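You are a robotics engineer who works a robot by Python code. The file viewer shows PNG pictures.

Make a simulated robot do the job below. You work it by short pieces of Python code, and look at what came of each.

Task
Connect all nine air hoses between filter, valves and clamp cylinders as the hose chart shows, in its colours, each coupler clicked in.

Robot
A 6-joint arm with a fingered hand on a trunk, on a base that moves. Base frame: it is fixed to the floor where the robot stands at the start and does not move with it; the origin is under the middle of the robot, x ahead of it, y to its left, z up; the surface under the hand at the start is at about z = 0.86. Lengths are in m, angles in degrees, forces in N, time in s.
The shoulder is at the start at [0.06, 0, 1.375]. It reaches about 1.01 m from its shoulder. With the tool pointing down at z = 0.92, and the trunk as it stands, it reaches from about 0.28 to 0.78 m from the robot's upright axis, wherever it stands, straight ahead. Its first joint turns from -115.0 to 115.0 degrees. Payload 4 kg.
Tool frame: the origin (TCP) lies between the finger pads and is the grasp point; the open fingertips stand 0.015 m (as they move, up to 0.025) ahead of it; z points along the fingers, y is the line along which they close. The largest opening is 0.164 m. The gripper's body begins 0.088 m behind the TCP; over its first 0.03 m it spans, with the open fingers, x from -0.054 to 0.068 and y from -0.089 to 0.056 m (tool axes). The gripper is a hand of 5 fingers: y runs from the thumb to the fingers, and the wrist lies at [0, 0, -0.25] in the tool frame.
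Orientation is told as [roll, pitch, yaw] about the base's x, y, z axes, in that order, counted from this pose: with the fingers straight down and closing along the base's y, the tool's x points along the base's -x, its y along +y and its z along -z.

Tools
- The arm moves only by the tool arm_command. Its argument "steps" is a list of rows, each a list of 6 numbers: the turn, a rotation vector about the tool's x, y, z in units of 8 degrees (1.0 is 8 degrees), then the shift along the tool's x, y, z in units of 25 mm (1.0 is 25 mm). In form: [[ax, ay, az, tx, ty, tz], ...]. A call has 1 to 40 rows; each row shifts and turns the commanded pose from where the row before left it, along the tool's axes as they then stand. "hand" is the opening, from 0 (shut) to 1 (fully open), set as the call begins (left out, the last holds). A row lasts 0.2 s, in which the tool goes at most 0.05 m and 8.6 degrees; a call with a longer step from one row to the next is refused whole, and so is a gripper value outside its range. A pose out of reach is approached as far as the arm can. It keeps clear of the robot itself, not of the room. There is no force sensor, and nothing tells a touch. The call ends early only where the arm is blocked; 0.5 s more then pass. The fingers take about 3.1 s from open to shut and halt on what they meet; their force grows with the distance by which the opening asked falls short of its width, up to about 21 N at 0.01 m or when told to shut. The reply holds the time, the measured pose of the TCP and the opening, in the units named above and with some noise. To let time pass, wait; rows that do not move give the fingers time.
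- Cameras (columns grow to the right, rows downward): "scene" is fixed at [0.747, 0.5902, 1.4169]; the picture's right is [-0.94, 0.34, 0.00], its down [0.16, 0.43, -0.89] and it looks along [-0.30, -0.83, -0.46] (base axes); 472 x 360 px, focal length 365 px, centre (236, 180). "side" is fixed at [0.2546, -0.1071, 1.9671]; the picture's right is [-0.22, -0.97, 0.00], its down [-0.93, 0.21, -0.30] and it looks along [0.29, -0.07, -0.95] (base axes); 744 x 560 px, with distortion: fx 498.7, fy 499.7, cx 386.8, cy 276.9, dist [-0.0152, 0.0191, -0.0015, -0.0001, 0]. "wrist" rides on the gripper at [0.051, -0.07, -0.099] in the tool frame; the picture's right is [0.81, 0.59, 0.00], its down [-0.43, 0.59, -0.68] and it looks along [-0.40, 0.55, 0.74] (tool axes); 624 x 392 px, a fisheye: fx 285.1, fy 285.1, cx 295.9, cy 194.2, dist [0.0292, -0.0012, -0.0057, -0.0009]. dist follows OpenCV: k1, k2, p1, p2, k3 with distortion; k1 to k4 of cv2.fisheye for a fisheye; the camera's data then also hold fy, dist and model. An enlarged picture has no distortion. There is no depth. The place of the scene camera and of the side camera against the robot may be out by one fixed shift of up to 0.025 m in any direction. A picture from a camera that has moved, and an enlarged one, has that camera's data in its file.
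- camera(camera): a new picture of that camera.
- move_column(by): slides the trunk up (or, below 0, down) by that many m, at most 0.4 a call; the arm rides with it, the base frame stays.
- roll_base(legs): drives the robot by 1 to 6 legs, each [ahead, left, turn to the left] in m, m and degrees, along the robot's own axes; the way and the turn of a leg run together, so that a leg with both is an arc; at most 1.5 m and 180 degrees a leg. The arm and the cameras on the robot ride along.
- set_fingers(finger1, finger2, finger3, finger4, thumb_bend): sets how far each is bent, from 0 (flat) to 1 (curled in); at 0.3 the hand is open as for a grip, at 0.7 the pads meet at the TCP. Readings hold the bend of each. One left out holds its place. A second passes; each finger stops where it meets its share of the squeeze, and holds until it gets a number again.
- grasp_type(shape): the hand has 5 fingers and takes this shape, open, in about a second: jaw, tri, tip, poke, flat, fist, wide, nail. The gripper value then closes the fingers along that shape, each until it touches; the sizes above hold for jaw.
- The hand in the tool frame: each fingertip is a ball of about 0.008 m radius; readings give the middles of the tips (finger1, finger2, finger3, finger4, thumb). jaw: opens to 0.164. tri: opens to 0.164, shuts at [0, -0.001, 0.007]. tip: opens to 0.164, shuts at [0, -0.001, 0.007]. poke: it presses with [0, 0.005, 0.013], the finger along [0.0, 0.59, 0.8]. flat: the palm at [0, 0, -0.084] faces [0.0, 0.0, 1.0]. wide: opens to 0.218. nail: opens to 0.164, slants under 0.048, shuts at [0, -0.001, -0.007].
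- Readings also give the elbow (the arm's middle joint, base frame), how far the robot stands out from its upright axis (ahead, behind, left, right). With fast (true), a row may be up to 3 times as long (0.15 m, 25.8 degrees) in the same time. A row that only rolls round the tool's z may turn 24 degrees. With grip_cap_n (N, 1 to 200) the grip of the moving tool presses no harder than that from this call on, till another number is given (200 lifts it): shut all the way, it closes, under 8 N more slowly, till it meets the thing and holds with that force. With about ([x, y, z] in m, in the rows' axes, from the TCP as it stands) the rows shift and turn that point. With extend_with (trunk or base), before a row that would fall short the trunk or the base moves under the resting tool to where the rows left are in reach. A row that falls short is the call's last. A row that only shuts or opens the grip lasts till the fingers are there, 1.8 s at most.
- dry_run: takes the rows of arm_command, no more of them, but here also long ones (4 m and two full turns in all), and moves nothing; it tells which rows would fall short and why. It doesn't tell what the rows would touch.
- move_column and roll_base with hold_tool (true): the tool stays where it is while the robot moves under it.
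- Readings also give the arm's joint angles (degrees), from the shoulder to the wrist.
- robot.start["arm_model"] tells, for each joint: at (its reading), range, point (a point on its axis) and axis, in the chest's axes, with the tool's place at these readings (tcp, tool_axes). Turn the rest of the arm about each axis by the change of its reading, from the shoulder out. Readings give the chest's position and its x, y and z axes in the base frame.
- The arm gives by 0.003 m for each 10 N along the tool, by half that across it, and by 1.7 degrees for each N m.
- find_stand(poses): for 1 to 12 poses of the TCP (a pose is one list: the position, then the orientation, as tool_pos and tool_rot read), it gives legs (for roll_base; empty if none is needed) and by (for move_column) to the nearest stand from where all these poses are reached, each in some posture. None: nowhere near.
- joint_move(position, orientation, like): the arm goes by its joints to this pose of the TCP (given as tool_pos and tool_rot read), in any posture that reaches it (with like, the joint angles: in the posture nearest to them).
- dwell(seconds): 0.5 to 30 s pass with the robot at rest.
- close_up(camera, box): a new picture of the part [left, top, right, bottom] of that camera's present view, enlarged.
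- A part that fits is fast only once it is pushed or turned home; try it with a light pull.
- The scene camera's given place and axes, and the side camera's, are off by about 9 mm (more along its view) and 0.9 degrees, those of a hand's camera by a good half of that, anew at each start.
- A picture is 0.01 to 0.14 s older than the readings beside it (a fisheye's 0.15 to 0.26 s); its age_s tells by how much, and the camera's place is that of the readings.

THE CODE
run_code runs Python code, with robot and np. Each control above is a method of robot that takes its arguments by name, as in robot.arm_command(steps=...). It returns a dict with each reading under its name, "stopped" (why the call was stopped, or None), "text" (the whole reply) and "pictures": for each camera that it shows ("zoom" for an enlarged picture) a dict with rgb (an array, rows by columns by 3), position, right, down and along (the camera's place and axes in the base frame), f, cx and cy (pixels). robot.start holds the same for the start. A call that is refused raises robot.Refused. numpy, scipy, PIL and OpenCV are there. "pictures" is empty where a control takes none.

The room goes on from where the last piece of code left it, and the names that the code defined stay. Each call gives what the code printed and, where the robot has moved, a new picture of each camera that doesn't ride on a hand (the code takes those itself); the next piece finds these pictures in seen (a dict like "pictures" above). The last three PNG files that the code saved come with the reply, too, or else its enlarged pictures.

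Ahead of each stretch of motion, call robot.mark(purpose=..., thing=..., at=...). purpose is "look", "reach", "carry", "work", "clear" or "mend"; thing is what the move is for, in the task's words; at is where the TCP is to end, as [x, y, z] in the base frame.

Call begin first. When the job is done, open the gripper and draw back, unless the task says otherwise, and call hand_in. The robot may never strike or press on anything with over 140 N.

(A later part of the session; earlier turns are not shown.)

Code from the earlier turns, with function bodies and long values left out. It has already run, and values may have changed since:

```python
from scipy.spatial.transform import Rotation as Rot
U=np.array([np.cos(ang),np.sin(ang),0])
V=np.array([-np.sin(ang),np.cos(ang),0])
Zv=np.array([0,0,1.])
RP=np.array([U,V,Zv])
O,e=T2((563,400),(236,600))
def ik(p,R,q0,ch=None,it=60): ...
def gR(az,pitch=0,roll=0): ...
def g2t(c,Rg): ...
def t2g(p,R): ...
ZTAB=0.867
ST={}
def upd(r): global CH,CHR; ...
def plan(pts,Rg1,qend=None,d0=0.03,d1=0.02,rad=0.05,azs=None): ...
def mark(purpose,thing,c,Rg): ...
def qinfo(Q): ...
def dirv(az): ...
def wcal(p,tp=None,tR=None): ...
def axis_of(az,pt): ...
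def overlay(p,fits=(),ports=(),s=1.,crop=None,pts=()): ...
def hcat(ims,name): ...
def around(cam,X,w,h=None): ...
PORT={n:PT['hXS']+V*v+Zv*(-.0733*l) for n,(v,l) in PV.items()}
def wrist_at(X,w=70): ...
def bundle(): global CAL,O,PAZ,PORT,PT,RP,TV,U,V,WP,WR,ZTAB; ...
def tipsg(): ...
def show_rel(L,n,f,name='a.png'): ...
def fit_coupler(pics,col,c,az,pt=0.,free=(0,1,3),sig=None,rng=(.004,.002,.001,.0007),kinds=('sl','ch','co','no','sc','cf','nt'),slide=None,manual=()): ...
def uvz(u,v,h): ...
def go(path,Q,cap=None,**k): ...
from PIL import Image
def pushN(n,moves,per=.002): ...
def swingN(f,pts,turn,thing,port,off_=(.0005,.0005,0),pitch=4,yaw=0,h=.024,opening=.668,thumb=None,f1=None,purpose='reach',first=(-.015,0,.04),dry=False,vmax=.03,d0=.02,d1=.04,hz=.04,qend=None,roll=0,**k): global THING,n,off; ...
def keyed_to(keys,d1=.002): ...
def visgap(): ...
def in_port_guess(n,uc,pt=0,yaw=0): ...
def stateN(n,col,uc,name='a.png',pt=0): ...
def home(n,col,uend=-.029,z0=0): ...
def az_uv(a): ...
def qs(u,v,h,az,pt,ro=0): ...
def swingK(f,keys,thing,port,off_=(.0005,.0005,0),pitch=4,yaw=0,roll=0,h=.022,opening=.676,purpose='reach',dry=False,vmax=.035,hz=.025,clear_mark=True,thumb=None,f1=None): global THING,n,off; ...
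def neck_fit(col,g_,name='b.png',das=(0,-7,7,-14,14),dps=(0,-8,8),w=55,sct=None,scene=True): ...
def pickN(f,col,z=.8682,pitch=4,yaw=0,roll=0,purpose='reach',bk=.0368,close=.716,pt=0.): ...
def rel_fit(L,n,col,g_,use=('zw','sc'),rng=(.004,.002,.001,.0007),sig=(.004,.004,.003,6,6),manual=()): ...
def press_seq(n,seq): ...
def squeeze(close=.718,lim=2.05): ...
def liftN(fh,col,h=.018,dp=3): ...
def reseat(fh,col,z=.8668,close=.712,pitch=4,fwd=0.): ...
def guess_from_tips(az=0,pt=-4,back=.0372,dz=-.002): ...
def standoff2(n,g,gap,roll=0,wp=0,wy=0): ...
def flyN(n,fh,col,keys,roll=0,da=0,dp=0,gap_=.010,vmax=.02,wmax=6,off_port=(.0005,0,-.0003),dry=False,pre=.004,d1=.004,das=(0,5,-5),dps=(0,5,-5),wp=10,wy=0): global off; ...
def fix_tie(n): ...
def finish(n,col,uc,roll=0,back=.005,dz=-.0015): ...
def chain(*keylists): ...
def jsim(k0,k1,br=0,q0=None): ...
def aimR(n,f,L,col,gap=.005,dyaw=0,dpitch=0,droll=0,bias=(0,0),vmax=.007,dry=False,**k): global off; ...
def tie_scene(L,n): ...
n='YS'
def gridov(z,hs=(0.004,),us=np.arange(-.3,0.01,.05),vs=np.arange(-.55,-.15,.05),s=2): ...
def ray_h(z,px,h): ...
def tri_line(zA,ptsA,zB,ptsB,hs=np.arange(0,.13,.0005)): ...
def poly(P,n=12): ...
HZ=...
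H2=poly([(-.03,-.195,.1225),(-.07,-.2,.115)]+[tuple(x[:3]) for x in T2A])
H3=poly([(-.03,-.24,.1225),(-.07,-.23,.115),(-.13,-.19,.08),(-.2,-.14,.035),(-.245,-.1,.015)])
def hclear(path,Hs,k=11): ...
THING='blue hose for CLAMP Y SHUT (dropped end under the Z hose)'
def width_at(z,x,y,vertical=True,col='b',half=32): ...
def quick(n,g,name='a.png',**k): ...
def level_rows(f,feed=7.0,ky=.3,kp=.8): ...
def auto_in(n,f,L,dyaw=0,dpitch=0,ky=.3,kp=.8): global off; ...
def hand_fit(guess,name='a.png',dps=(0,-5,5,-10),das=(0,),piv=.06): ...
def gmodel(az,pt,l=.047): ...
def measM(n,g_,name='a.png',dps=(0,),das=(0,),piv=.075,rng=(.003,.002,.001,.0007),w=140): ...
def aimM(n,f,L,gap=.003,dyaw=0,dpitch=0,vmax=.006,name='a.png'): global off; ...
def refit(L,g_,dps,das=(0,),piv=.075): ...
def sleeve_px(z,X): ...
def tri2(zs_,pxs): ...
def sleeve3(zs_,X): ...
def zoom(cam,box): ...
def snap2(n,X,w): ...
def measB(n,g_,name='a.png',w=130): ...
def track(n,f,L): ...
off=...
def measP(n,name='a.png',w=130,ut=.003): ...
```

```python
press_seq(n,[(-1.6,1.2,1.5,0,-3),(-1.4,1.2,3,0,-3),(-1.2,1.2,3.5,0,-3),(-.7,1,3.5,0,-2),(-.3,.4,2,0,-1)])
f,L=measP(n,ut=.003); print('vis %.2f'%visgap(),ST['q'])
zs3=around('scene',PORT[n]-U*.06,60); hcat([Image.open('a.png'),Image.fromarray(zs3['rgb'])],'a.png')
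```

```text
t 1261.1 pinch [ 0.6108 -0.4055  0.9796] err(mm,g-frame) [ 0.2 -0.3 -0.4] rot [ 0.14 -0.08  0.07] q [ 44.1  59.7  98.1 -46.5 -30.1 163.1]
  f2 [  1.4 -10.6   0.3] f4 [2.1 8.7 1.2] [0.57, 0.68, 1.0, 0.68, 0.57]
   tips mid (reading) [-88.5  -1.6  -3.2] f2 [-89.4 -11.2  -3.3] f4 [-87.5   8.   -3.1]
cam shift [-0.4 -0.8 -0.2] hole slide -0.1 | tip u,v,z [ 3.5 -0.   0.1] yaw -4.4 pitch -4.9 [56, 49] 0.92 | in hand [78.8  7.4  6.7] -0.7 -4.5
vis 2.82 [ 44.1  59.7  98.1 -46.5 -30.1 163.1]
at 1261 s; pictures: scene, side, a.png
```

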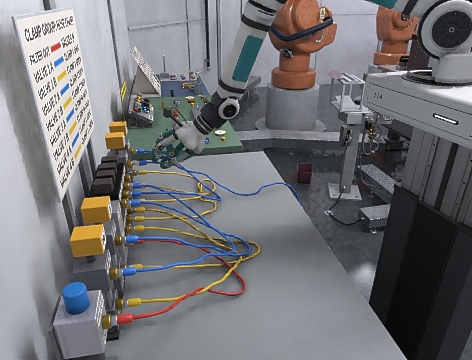

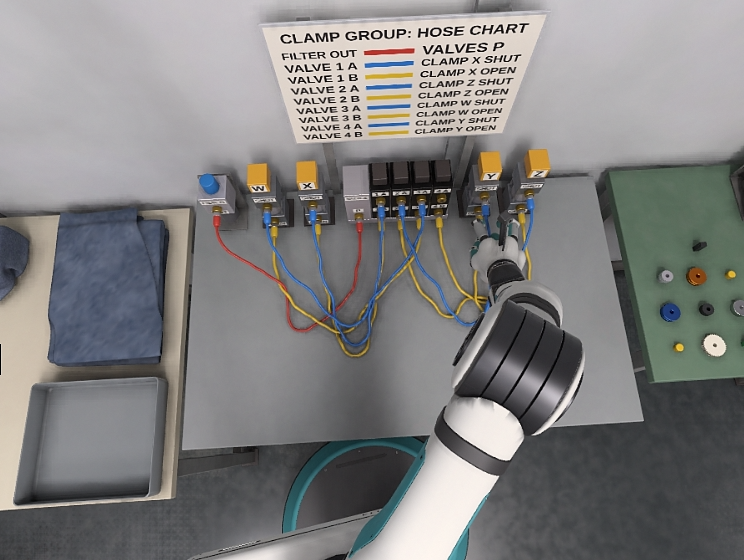

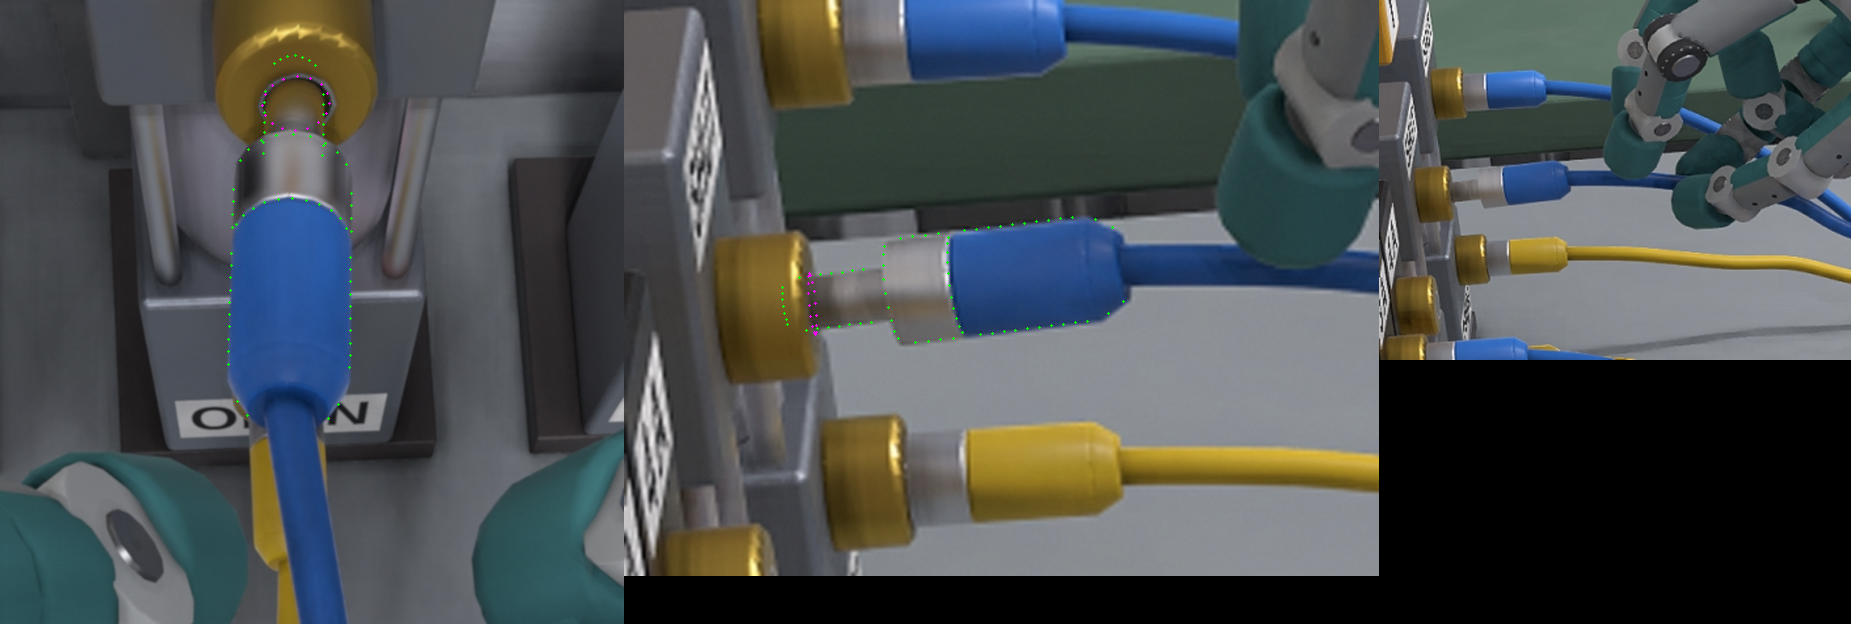

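```python
cc,Rg=t2g(ST['cp'],ST['cR']); print(Rot.from_matrix(Rg).as_euler('ZYX',degrees=True)*[1,-1,1]-[PAZ,0,0])
for dy,dp in ((-8,-6),(-8,-3),(-10,-5)):
    R_=Rot.from_rotvec(Zv*np.radians(dy)).as_matrix()@Rot.from_rotvec(-V*np.radians(dp)).as_matrix()@Rg; print(dy,dp,np.round(ik(*g2t(cc,R_),ST['q'].copy())[0],1))
press_seq(n,[(0,-.7,-.7,-2,-1)]*4)
f,L=measP(n,ut=.004); print('vis %.2f'%visgap(),ST['q'])
```

```text
[-3.5374 -0.4083 -1.9712]
-8 -6 [ 40.5  57.8  97.9 -35.7 -19.5 161.7]
-8 -3 [ 40.9  58.3  99.1 -32.  -23.9 157.8]
-10 -5 [ 40.   57.8  98.7 -29.2 -20.6 157.4]
t 1262.2 pinch [ 0.6101 -0.4077  0.9765] err(mm,g-frame) [-0.1 -0.1 -0.9] rot [ 0.2   0.18 -0.08] q [ 40.9  58.3  98.5 -32.9 -22.4 158.6]
  f2 [  1.4 -10.6   0.3] f4 [2.1 8.7 1.2] [0.57, 0.68, 1.0, 0.68, 0.57]
   tips mid (reading) [-88.9  -4.2  -6.4] f2 [-91.2 -13.6  -6.4] f4 [-86.6   5.1  -6.4]
cam shift [0.7 0.5 0.5] hole (boss [-0.4  1.1 -0.4]) slide 0.8 | tip u,v,z [ 3.2 -0.6 -0.3] yaw -3.3 pitch -3.9 [37, 49] 0.96 | in hand [74.7 18.1 13.8] 8.2 0.8
vis 2.94 [ 40.9  58.3  98.5 -32.9 -22.4 158.6]
at 1262 s; pictures: scene, side, a.png
```

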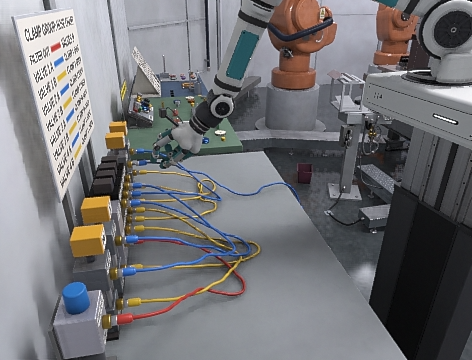

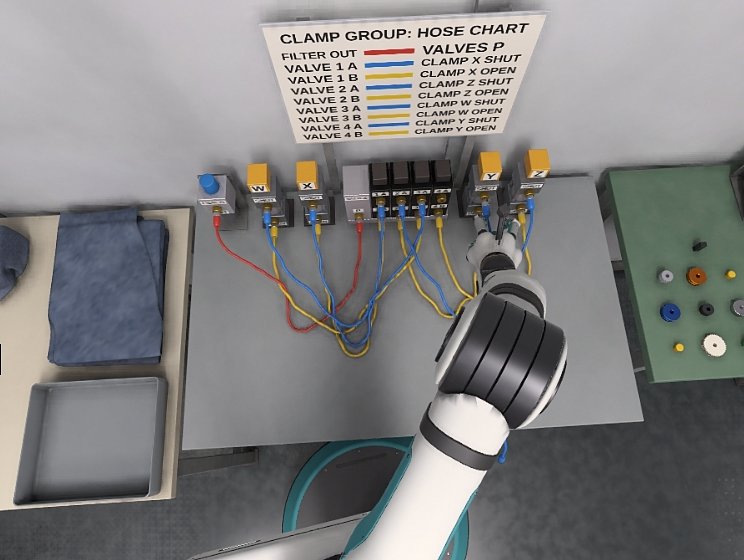

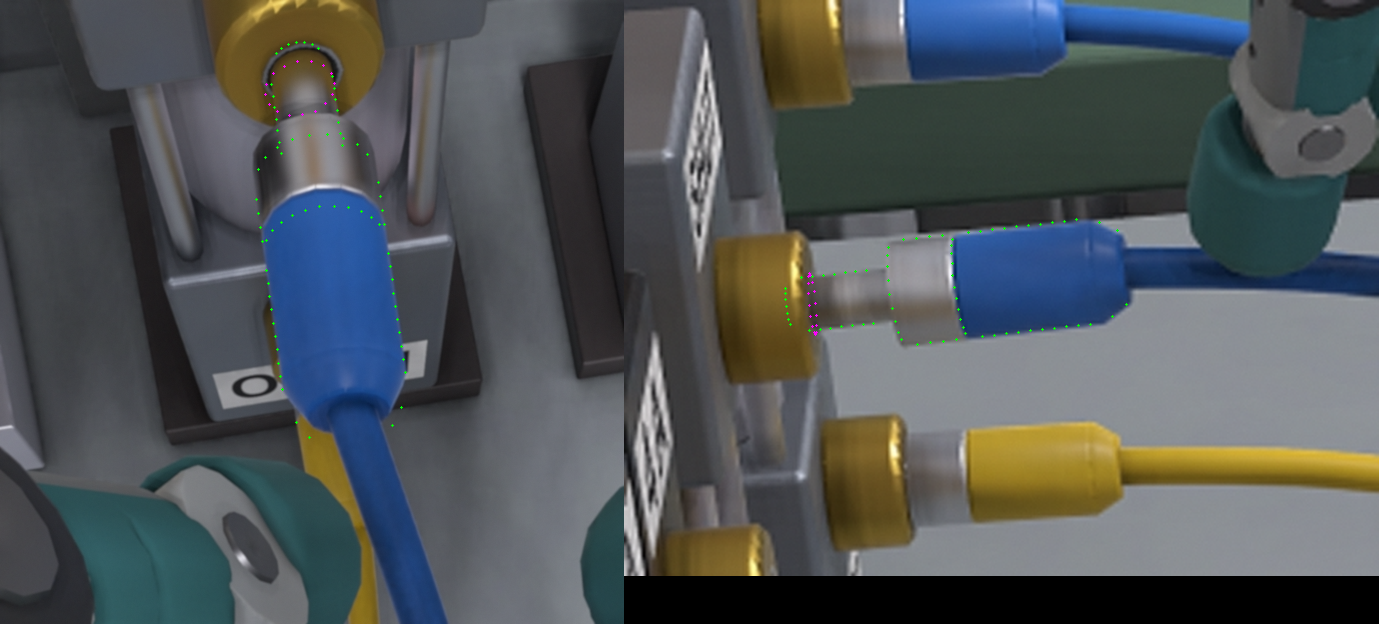

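```python
press_seq(n,[(.2,-1.2,-1.7,0,0),(.3,-1.2,-1.7,0,0),(.5,-1,-1.4,0,0)])
f,L=measP(n,ut=.004,w=150); print('vis %.2f'%visgap())
```

```text
t 1262.9 pinch [ 0.6099 -0.411   0.9724] err(mm,g-frame) [-0.8 -0.1 -0.2] rot [ 0.21  0.19 -0.18] q [ 41.1  59.2  97.7 -33.1 -22.4 158.7]
  f2 [  1.4 -10.6   0.3] f4 [2.1 8.7 1.2] [0.57, 0.68, 1.0, 0.68, 0.57]
   tips mid (reading) [-88.6  -7.5 -10.5] f2 [-90.9 -16.9 -10.5] f4 [-86.3   1.8 -10.5]
cam shift [1.  0.6 0.8] hole (boss [-0.4  1.  -0.3]) slide 0.8 | tip u,v,z [ 3.4 -0.4 -0.1] yaw 0.1 pitch -1.2 [35, 52] 0.99 | in hand [72.7 20.2 17.6] 11.6 3.6
vis 2.71
at 1263 s; pictures: scene, side, a.png
```

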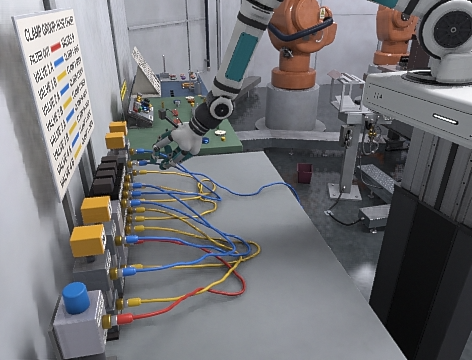

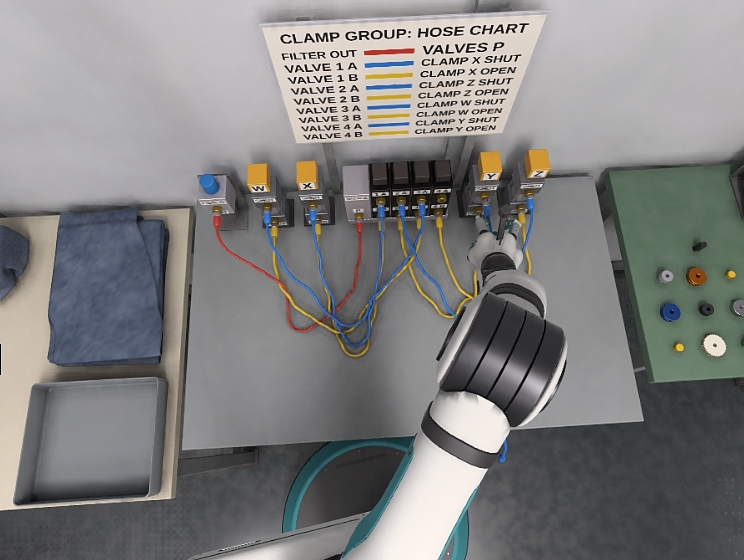

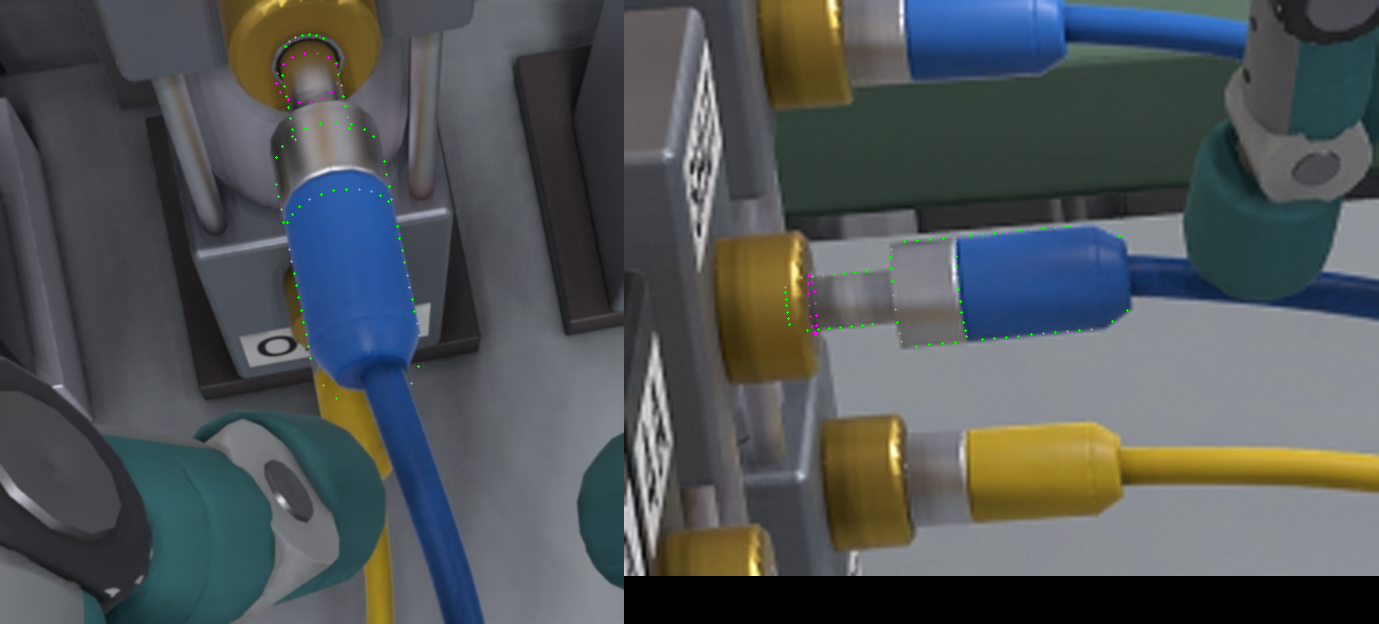

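```python
press_seq(n,[(1.0,-.4,-.9,0,0),(1.2,-.4,-.9,0,0),(1.3,-.4,-.8,0,0)])
f,L=measP(n,ut=.005,w=150); print('vis %.2f'%visgap())
```

```text
t 1263.9 pinch [ 0.6125 -0.4131  0.9689] err(mm,g-frame) [-1.2 -0.7 -1.2] rot [ 0.17  0.27 -0.22] q [ 41.1  59.9  96.6 -33.5 -22.1 159.2]
  f2 [  1.2 -11.2   0.1] f4 [2.  8.1 0.2] [0.57, 0.68, 1.0, 0.69, 0.57]
   tips mid (reading) [-86.   -9.7 -14.6] f2 [-88.4 -19.  -14.2] f4 [-83.7  -0.4 -15. ]
cam shift [-0.3 -0.3 -0.2] hole (boss [-1.3 -0.9 -1. ]) slide 0.1 | tip u,v,z [3.7 0.4 0.2] yaw 3.1 pitch -4.0 [37, 51] 0.99 | in hand [70.1 21.8 22.2] 14.6 0.8
vis 2.82
at 1264 s; pictures: scene, side, a.png
```

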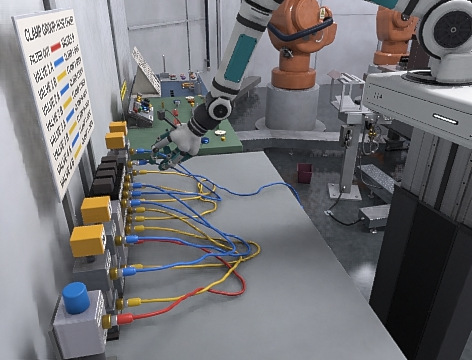

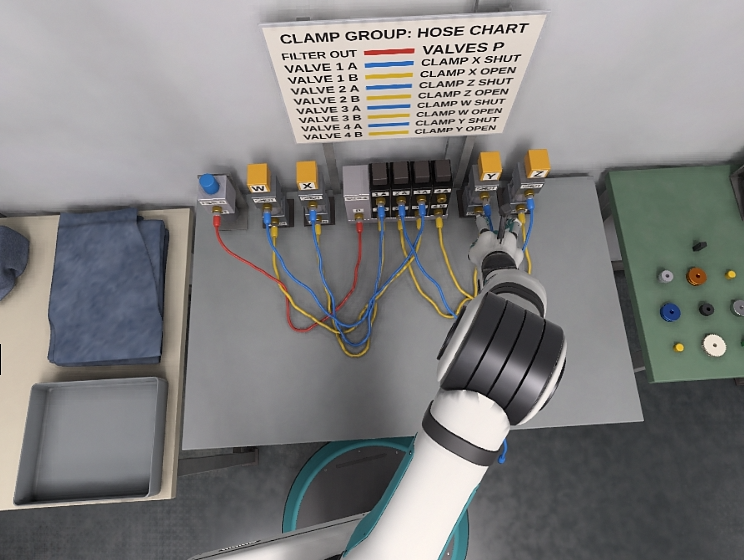

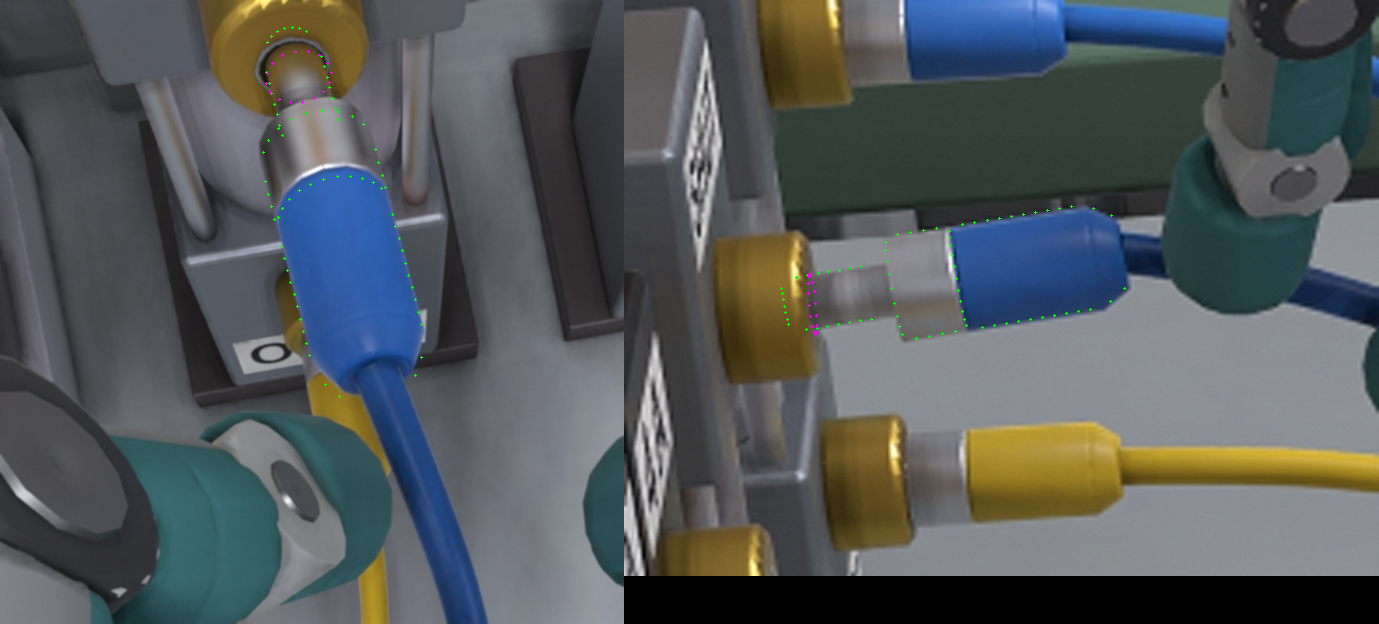

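```python
mark('mend',THING,uvz(-.306,-.42,.012),gR(PAZ,3))
ka=[(-.105,-.388,.116,-18,0,-1),(-.20,-.39,.118,-13,12,0),(-.292,-.41,.10,-11,12,0),(-.304,-.419,.05,-10,8,0)]
path,Q,ix=keyed_to(ka); qinfo(Q); hclear(path,(HZ,H2,H3))
go(path,Q,vmax=.016,wmax=4); off=np.array([.0005,.0005,0]); tipsg(); print('vis %.2f'%visgap())
cc,Rg=t2g(ST['cp']+off,ST['cR']); X=cc+Rg@np.array([.058,0,-.022])
zw=wcal(wrist_at(X,190),ST['cp']+off,ST['cR']); zs2=around('scene',X-U*.015,55)
S=sleeve3([zw,zs2],X); print('sleeve',np.round(RP@(S-O),4),S[2]-ZTAB,np.round(Rg.T@(S-cc),4))
hcat([Image.fromarray(zw['rgb']),gridov(zs2,us=np.arange(-.3,-.19,.025),vs=np.arange(-.475,-.35,.025),s=1.8)],'a.png')
```

```text
q min [ 41.  60.  96. -62. -59. 145.] max [ 71.  69. 114. -34. -22. 160.] end [ 71.  69. 110. -62. -55. 146.] ok True
[36 32 30 35 44 55 67 76 81 78 71] worst 30
[ 99  97  94  96 103 109 109 107 106 103  98] worst 94
[ 95 112 131 147 162 179 197 215 231 242 246] worst 95
t 1268.2 pinch [ 0.3928 -0.4098  0.9105] err(mm,g-frame) [-0.5 -1.5 -0.4] rot [-0.21  0.09 -0.17] q [ 71.2  68.8 110.  -61.5 -55.4 144.9]
  f2 [  2.1 -10.    1.4] f4 [2.6 8.7 1.1] [0.57, 0.68, 1.0, 0.69, 0.57]
vis 2.79
sleeve [-0.2442 -0.4221 -0.0853] 0.03721826925305116 [ 0.0571 -0.0032 -0.0209]
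at 1269 s; pictures: scene, side, a.png
```

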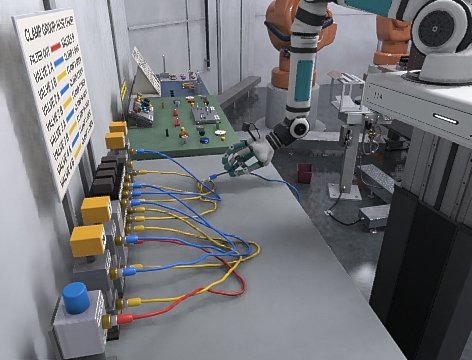

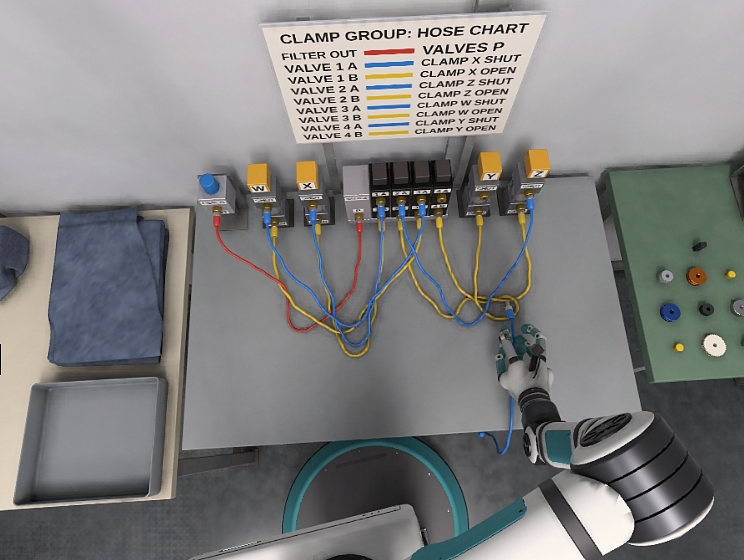

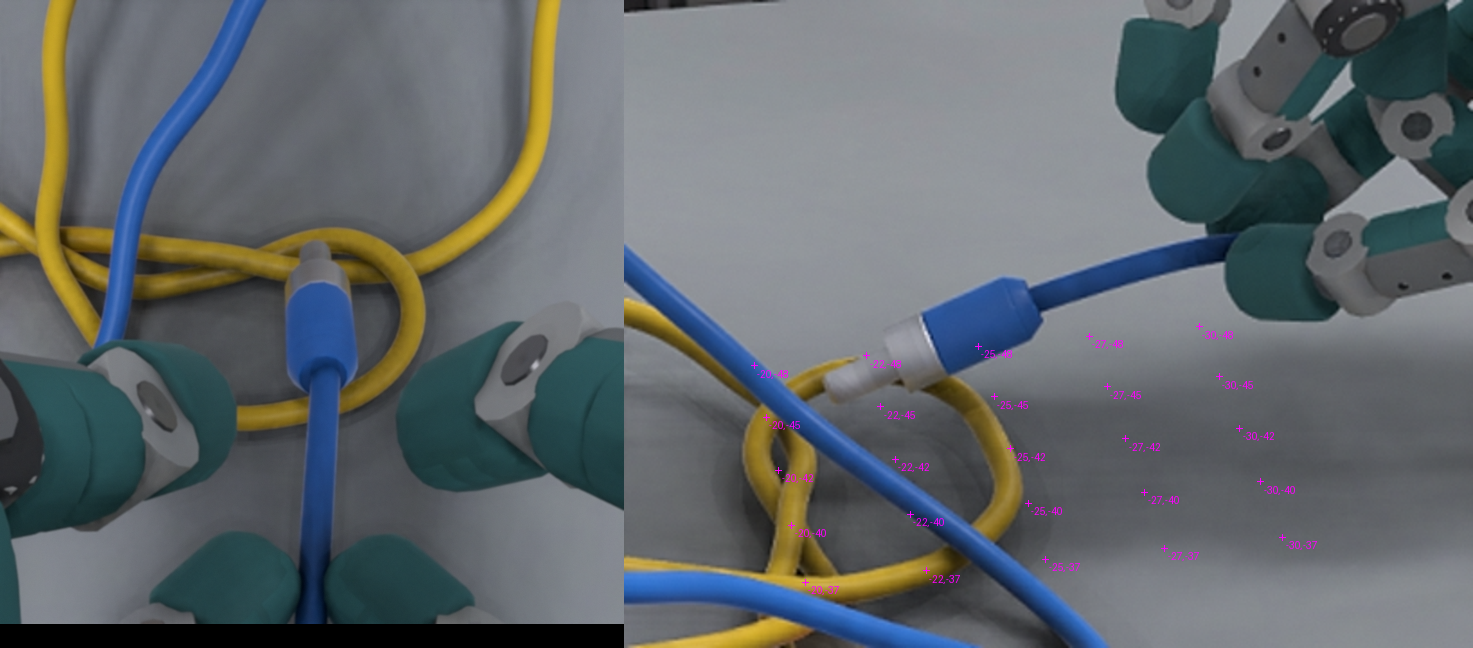

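```python
goal=uvz(-.3085,-.4135,.0115)-off
path,Q=plan([uvz(-.3075,-.414,.034)-off,goal],gR(-10,0),d0=0,d1=.002,rad=.004); go(path,Q,vmax=.007,wmax=3); tipsg()
def bench_fit(X,az,name='a.png',pts=(0,-8,-15),w=170):
    zw=wcal(wrist_at(X-dirv(az)*.012,w),ST['cp']+off,ST['cR']); zs=around('scene',X-dirv(az)*.012,40); S=sleeve3([zw,zs],X); best=None
    for pt in pts:
        g=fit_coupler([zw,zs],'b',S+axis_of(az,pt)*.020,az,pt,free=(0,1,2,3,4),sig=(.003,.003,.003,6,8)); s=sum(g['n'])*g['inl']
        if best is None or s>best[0]: best=(s,g)
    g=best[1]; nk=g['c']-axis_of(g['az'],g['pt'])*.0364; g['neck']=nk
    print('collar',np.round(RP@(g['c']-O),4)[:2],'h %.4f az %.1f pt %.1f'%(g['c'][2]-ZTAB,g['az'],g['pt']),g['n'],round(g['inl'],2),'| neck',np.round(RP@(nk-O),4)[:2],'h %.4f'%(nk[2]-ZTAB))
    hcat([overlay(zw,[g],s=1),overlay(zs,[g],s=1.73)],name); return g
g=bench_fit(uvz(-.247,-.416,.014),-12)
```

```text
t 1272.6 pinch [ 0.3887 -0.4035  0.8722] err(mm,g-frame) [-0.6 -1.  -0.3] rot [-0.02  0.03 -0.24] q [ 68.7  70.7 107.8 -59.7 -47.2 145.7]
  f2 [  2.1 -10.    1.4] f4 [2.6 8.7 1.1] [0.57, 0.68, 1.0, 0.69, 0.57]
collar [-0.2264 -0.4173] h 0.0125 az -9.0 pt -0.9 [52, 33] 0.89 | neck [-0.2628 -0.4177] h 0.0130
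at 1273 s; pictures: scene, side, a.png
```

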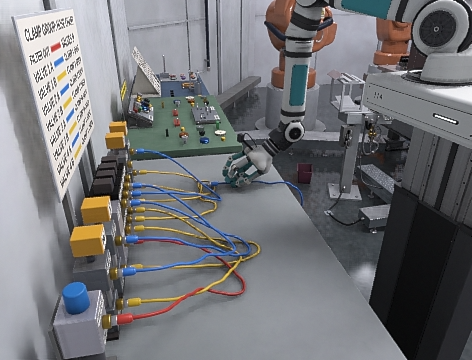

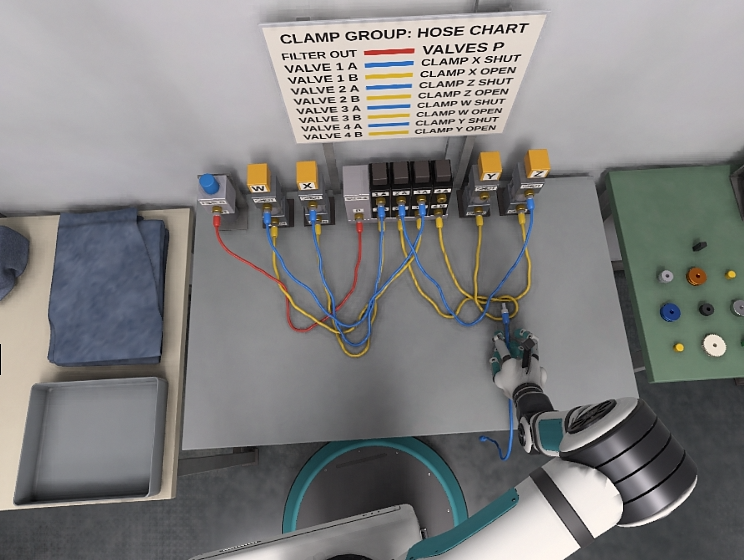

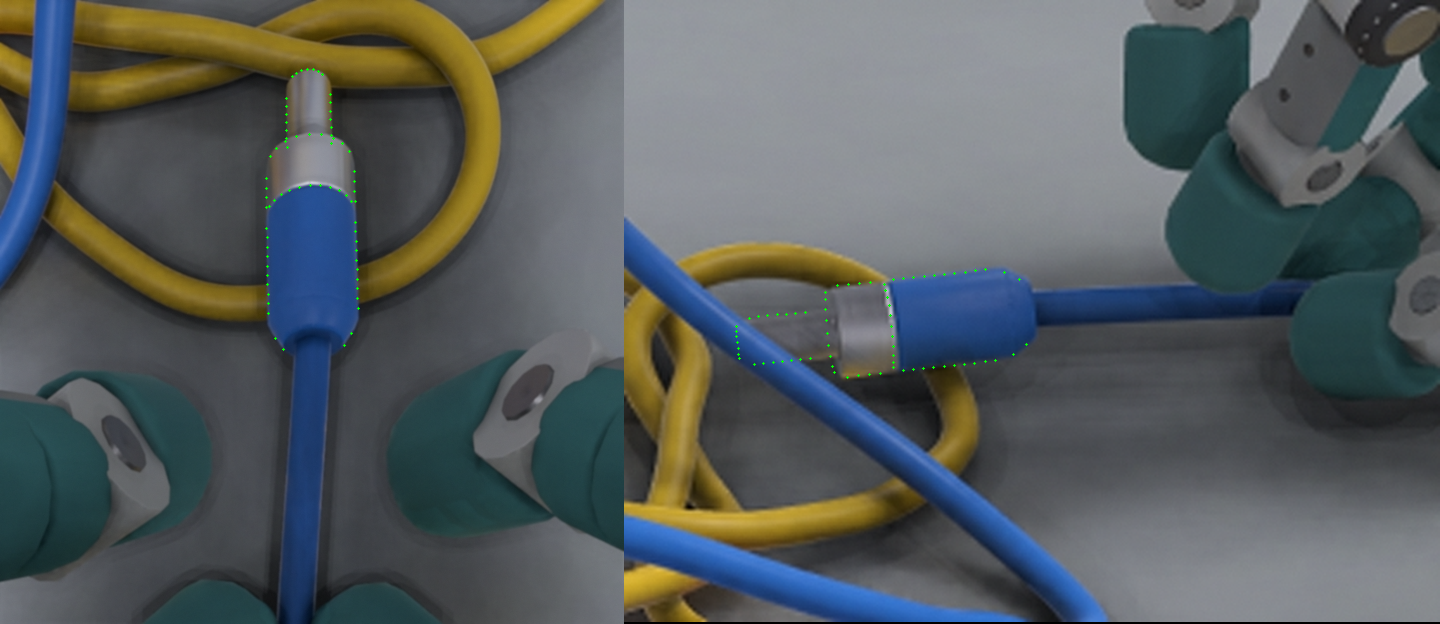

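```python
upd(robot.set_fingers(finger2=.680,finger4=.680))
path,Q=plan([uvz(-.2685,-.4172,.0095)-off],gR(-9.5,3),d0=0,d1=.002); go(path,Q,vmax=.012,wmax=3); tipsg()
g=bench_fit(uvz(-.247,-.417,.013),-9,pts=(0,-8,8),w=125)
```

```text
t 1277.7 pinch [ 0.4276 -0.4146  0.87  ] err(mm,g-frame) [-0.5 -1.8 -0.5] rot [ 0.15 -0.15 -0.18] q [ 65.5  73.3 102.5 -58.9 -48.9 148.8]
  f2 [  0.4 -11.6   0.9] f4 [ 1.5 11.1  1. ] [0.57, 0.68, 1.0, 0.68, 0.57]
collar [-0.2267 -0.4163] h 0.0144 az -7.9 pt 4.0 [39, 22] 0.97 | neck [-0.263  -0.4173] h 0.0119
at 1278 s; pictures: scene, side, a.png
```

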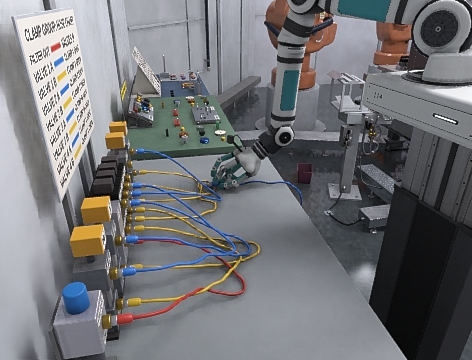

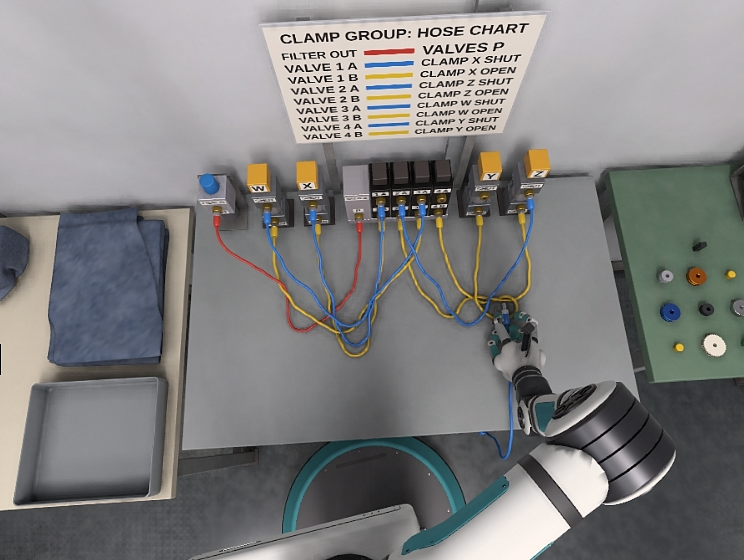

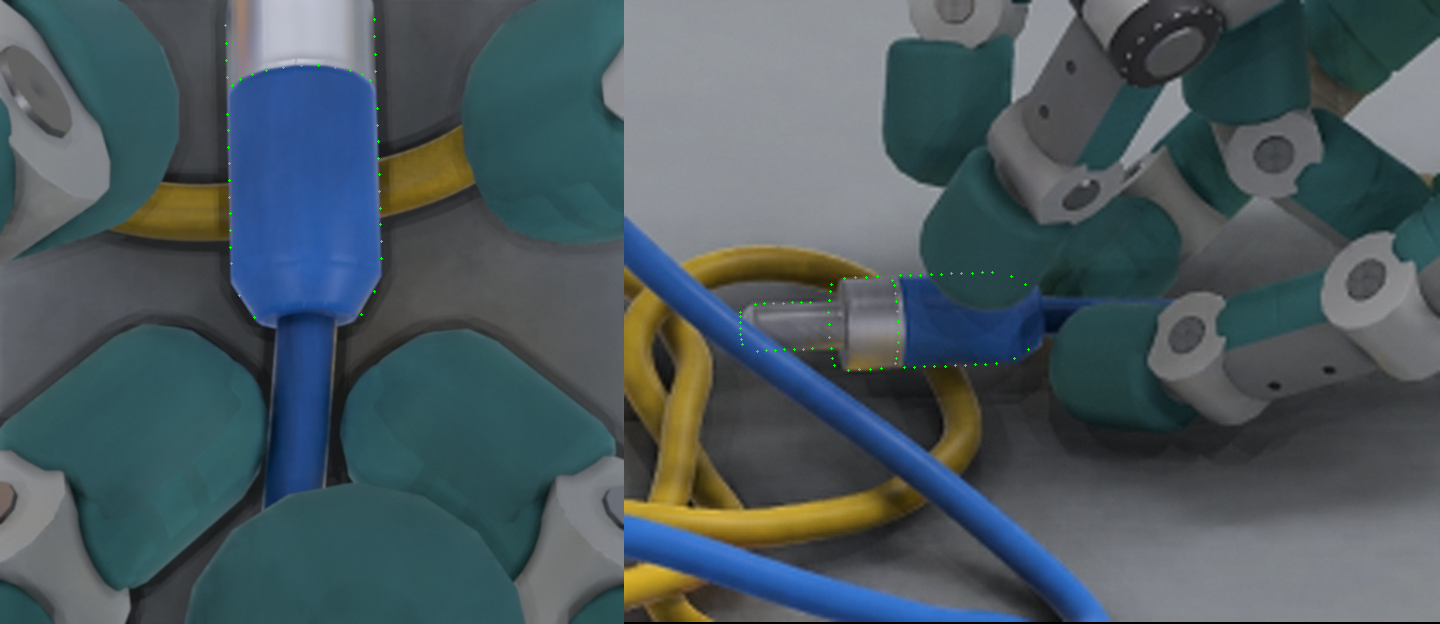

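```python
path,Q=plan([uvz(-.2628,-.4168,.0085)-off],gR(-8.5,3),d0=0,d1=.001); go(path,Q,vmax=.003,wmax=3,ease=1); tipsg()
upd(robot.set_fingers(finger2=.716,finger4=.716)); tipsg()
fh=neck_fit('b',dict(c=np.array([.037,0,.004]),az=0,pt=0),'a.png',das=(0,),dps=(0,),scene=True)
```

```text
t 1280.9 pinch [ 0.4331 -0.4145  0.8691] err(mm,g-frame) [-0.8 -1.2 -0.4] rot [ 0.04  0.09 -0.11] q [ 65.1  73.4 101.5 -60.2 -48.3 149.6]
  f2 [  0.4 -11.6   0.9] f4 [ 1.5 11.1  1. ] [0.57, 0.68, 1.0, 0.68, 0.57]
  f2 [ 1.7 -9.7  1.6] f4 [1.3 8.6 1.9] [0.57, 0.68, 1.0, 0.69, 0.57]
in hand: collar [37.5  0.6  3.8] yaw 2.0 pitch 0.5 | world pitch 3.5 | rear from tips [3.6 0.1 1.7] [66, 24] 0.99 gap 18.3 vis 3.2
at 1284 s; pictures: scene, side, a.png
```

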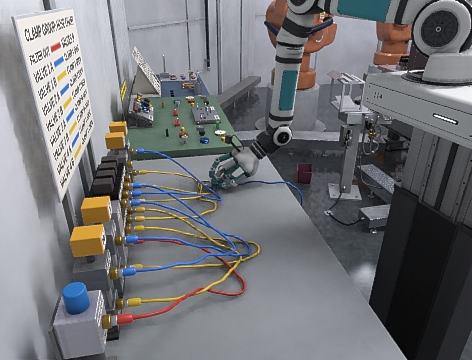

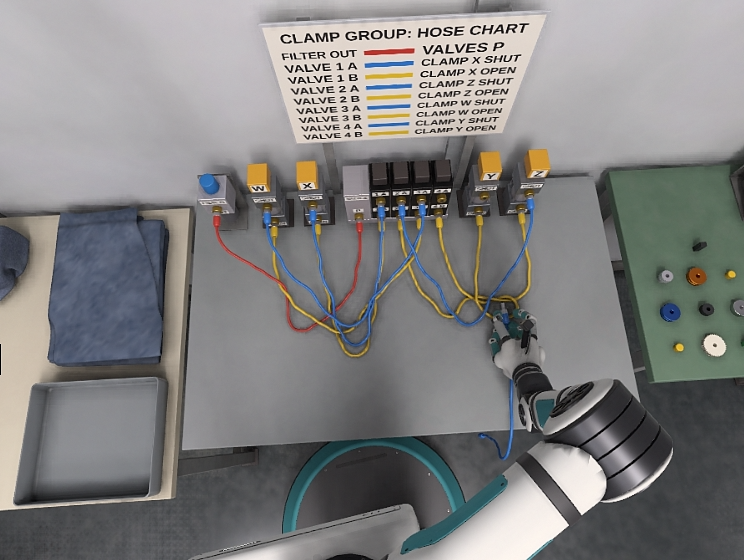

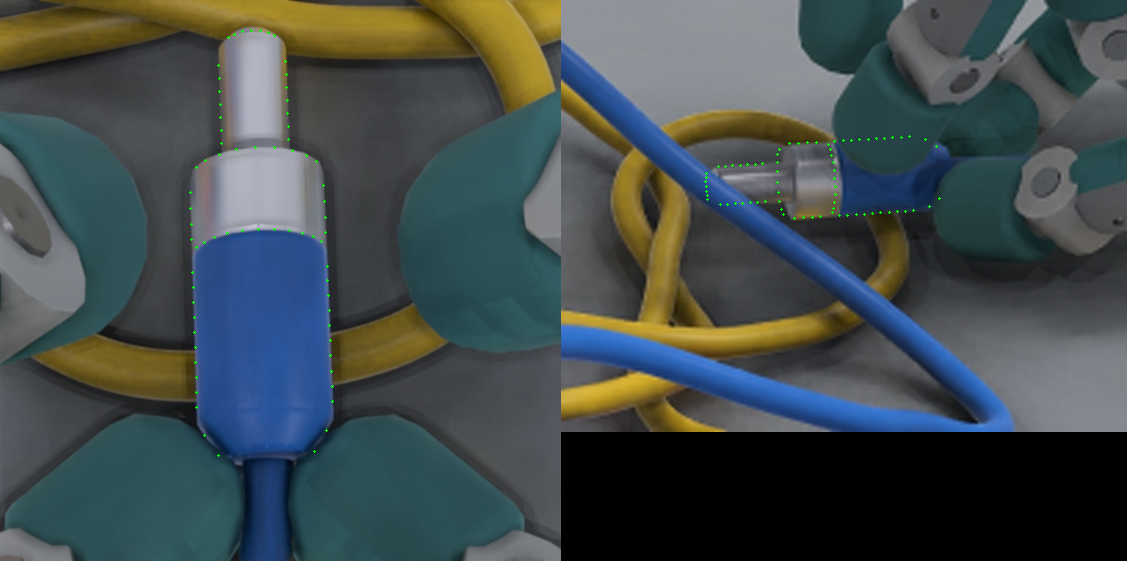

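```python
kk=[(-.257,-.416,.05,-9,7),(-.218,-.407,.11,-10,12),(-.13,-.388,.124,-10,12,-2)]
f,L=flyN(n,fh,'b',kk,roll=-3,da=0,dp=1,wp=10,wy=0,gap_=.010,vmax=.016,wmax=5,das=(0,),dps=(0,6))
```

```text
q min [ 44.  62.  94. -60. -56. 149.] max [ 65.  74. 109. -41. -40. 157.] end [ 44.  66.  94. -41. -40. 157.] ok True
t 1288.7 pinch [ 0.6407 -0.4088  0.9708] err(mm,g-frame) [ 1.5  0.7 -0.7] rot [-0.06 -0.   -0.11] q [ 43.8  65.6  93.9 -40.5 -39.9 156.6]
  f2 [  1.9 -10.9   0.7] f4 [1.4 7.2 1.2] [0.57, 0.68, 1.0, 0.69, 0.57]
vis 3.09
scene tie [0.4 0.  0.3] 21 0.06
cam shift [-0.6 -0.3 -0.5] hole (boss [-0.1 -0.2 -0.1]) slide 1.3 | tip u,v,z [-9.5  0.8 -4.2] yaw 2.7 pitch 7.7 [57, 34] 0.93 | in hand [38.   1.3  1.2] 4.9 -0.7
gap 18.1
at 1289 s; pictures: scene, side, a.png
```

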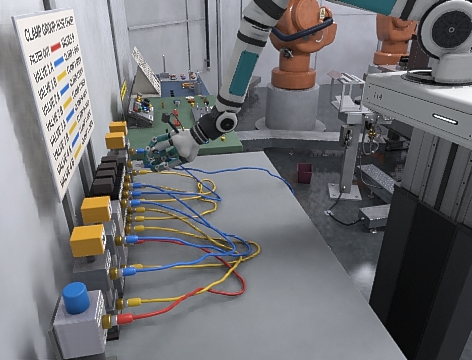

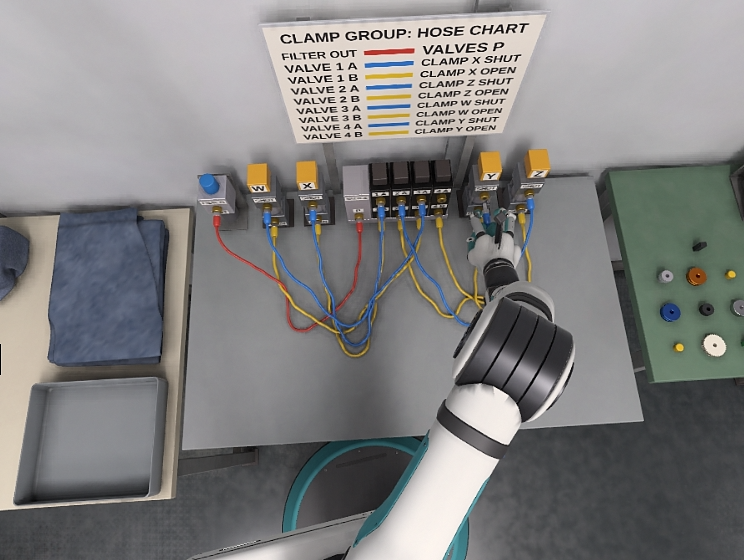

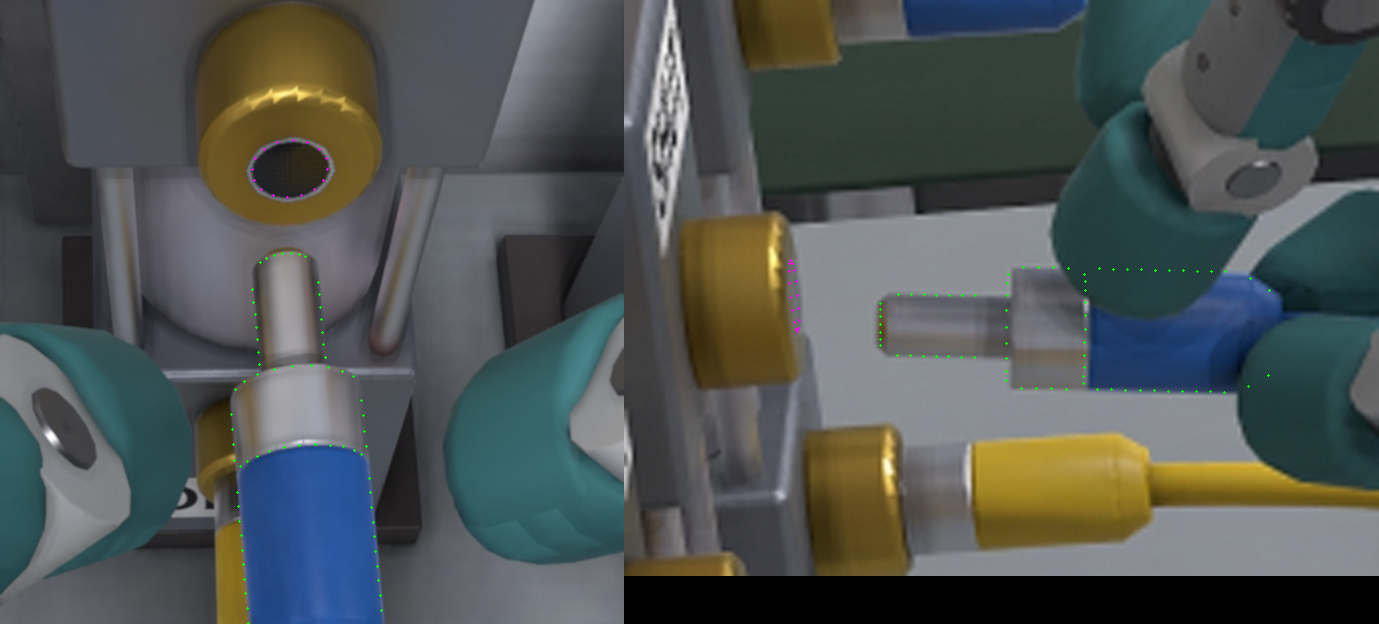

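```python
f,L,u=auto_in(n,f,L,dyaw=-1.5,dpitch=-2,ky=.5,kp=.5); print(u,ST['q'])
```

```text
q min [ 43.  64.  94. -41. -40. 157.] max [ 44.  66.  94. -39. -36. 158.] end [ 43.  64.  94. -39. -36. 158.] ok True
t 1290.1 pinch [ 0.6468 -0.4107  0.9772] err(mm,g-frame) [ 1.6 -0.6 -0.4] rot [-0.15 -0.24  0.04] q [ 42.6  64.2  93.8 -39.1 -36.5 157.2]
  f2 [  1.7 -11.1   1.4] f4 [1.4 7.8 2.7] [0.57, 0.68, 1.0, 0.7, 0.57]
cam shift [0.6 0.3 0.4] hole (boss [0.6 0.3 0.4]) slide 0.9 | tip u,v,z [-2.6  0.   1.7] yaw 0.9 pitch 5.8 [59, 33] 0.96 | in hand [38.   1.   2.4] 4.5 -0.6
gap 18.9
t 1293.0 pinch [ 0.6509 -0.4104  0.9757] err(mm,g-frame) [ 0.5  0.3 -0. ] rot [-0.15 -0.24  0.04] q [ 42.4  64.8  92.7 -39.2 -36.  157.6]
  f2 [  1.7 -11.1   1.4] f4 [1.4 7.8 2.7] [0.57, 0.68, 1.0, 0.7, 0.57]
   tips mid (reading) [-48.7  -0.4  -5.6] f2 [-49.1  -9.8  -5.7] f4 [-48.3   9.   -5.4]
cam shift [-0.9 -1.  -0.5] hole (boss [-0.7 -0.9 -0.4]) slide 0.5 | tip u,v,z [ 1.3 -0.1 -0. ] yaw 1.9 pitch 6.7 [60, 43] 0.95 | in hand [37.8  1.6  2.8] 5.4 0.3
gap 18.9
   fit took 4.7 s
t 1294.3 pinch [ 0.6577 -0.4114  0.9824] err(mm,g-frame) [-0.7 -1.5  0.2] rot [ 0.09 -0.15 -0.17] q [ 40.9  63.2  91.9 -39.5 -30.1 160.3]
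  f2 [  1.4 -11.    2. ] f4 [1.9 7.6 1.4] [0.57, 0.68, 1.0, 0.7, 0.57]
   tips mid (reading) [-41.6  -0.4   0.7] f2 [-42.6  -9.7   1.5] f4 [-40.5   8.8   0. ]
   collar u -8.2 pitch 0.4 [21] give [-0.8 -1.4  0.3]
gap 18.6
-0.008185749672040532 [ 40.9  63.2  91.9 -39.5 -30.1 160.3]
at 1295 s; pictures: scene, side, a.png, b.png, c.png
```

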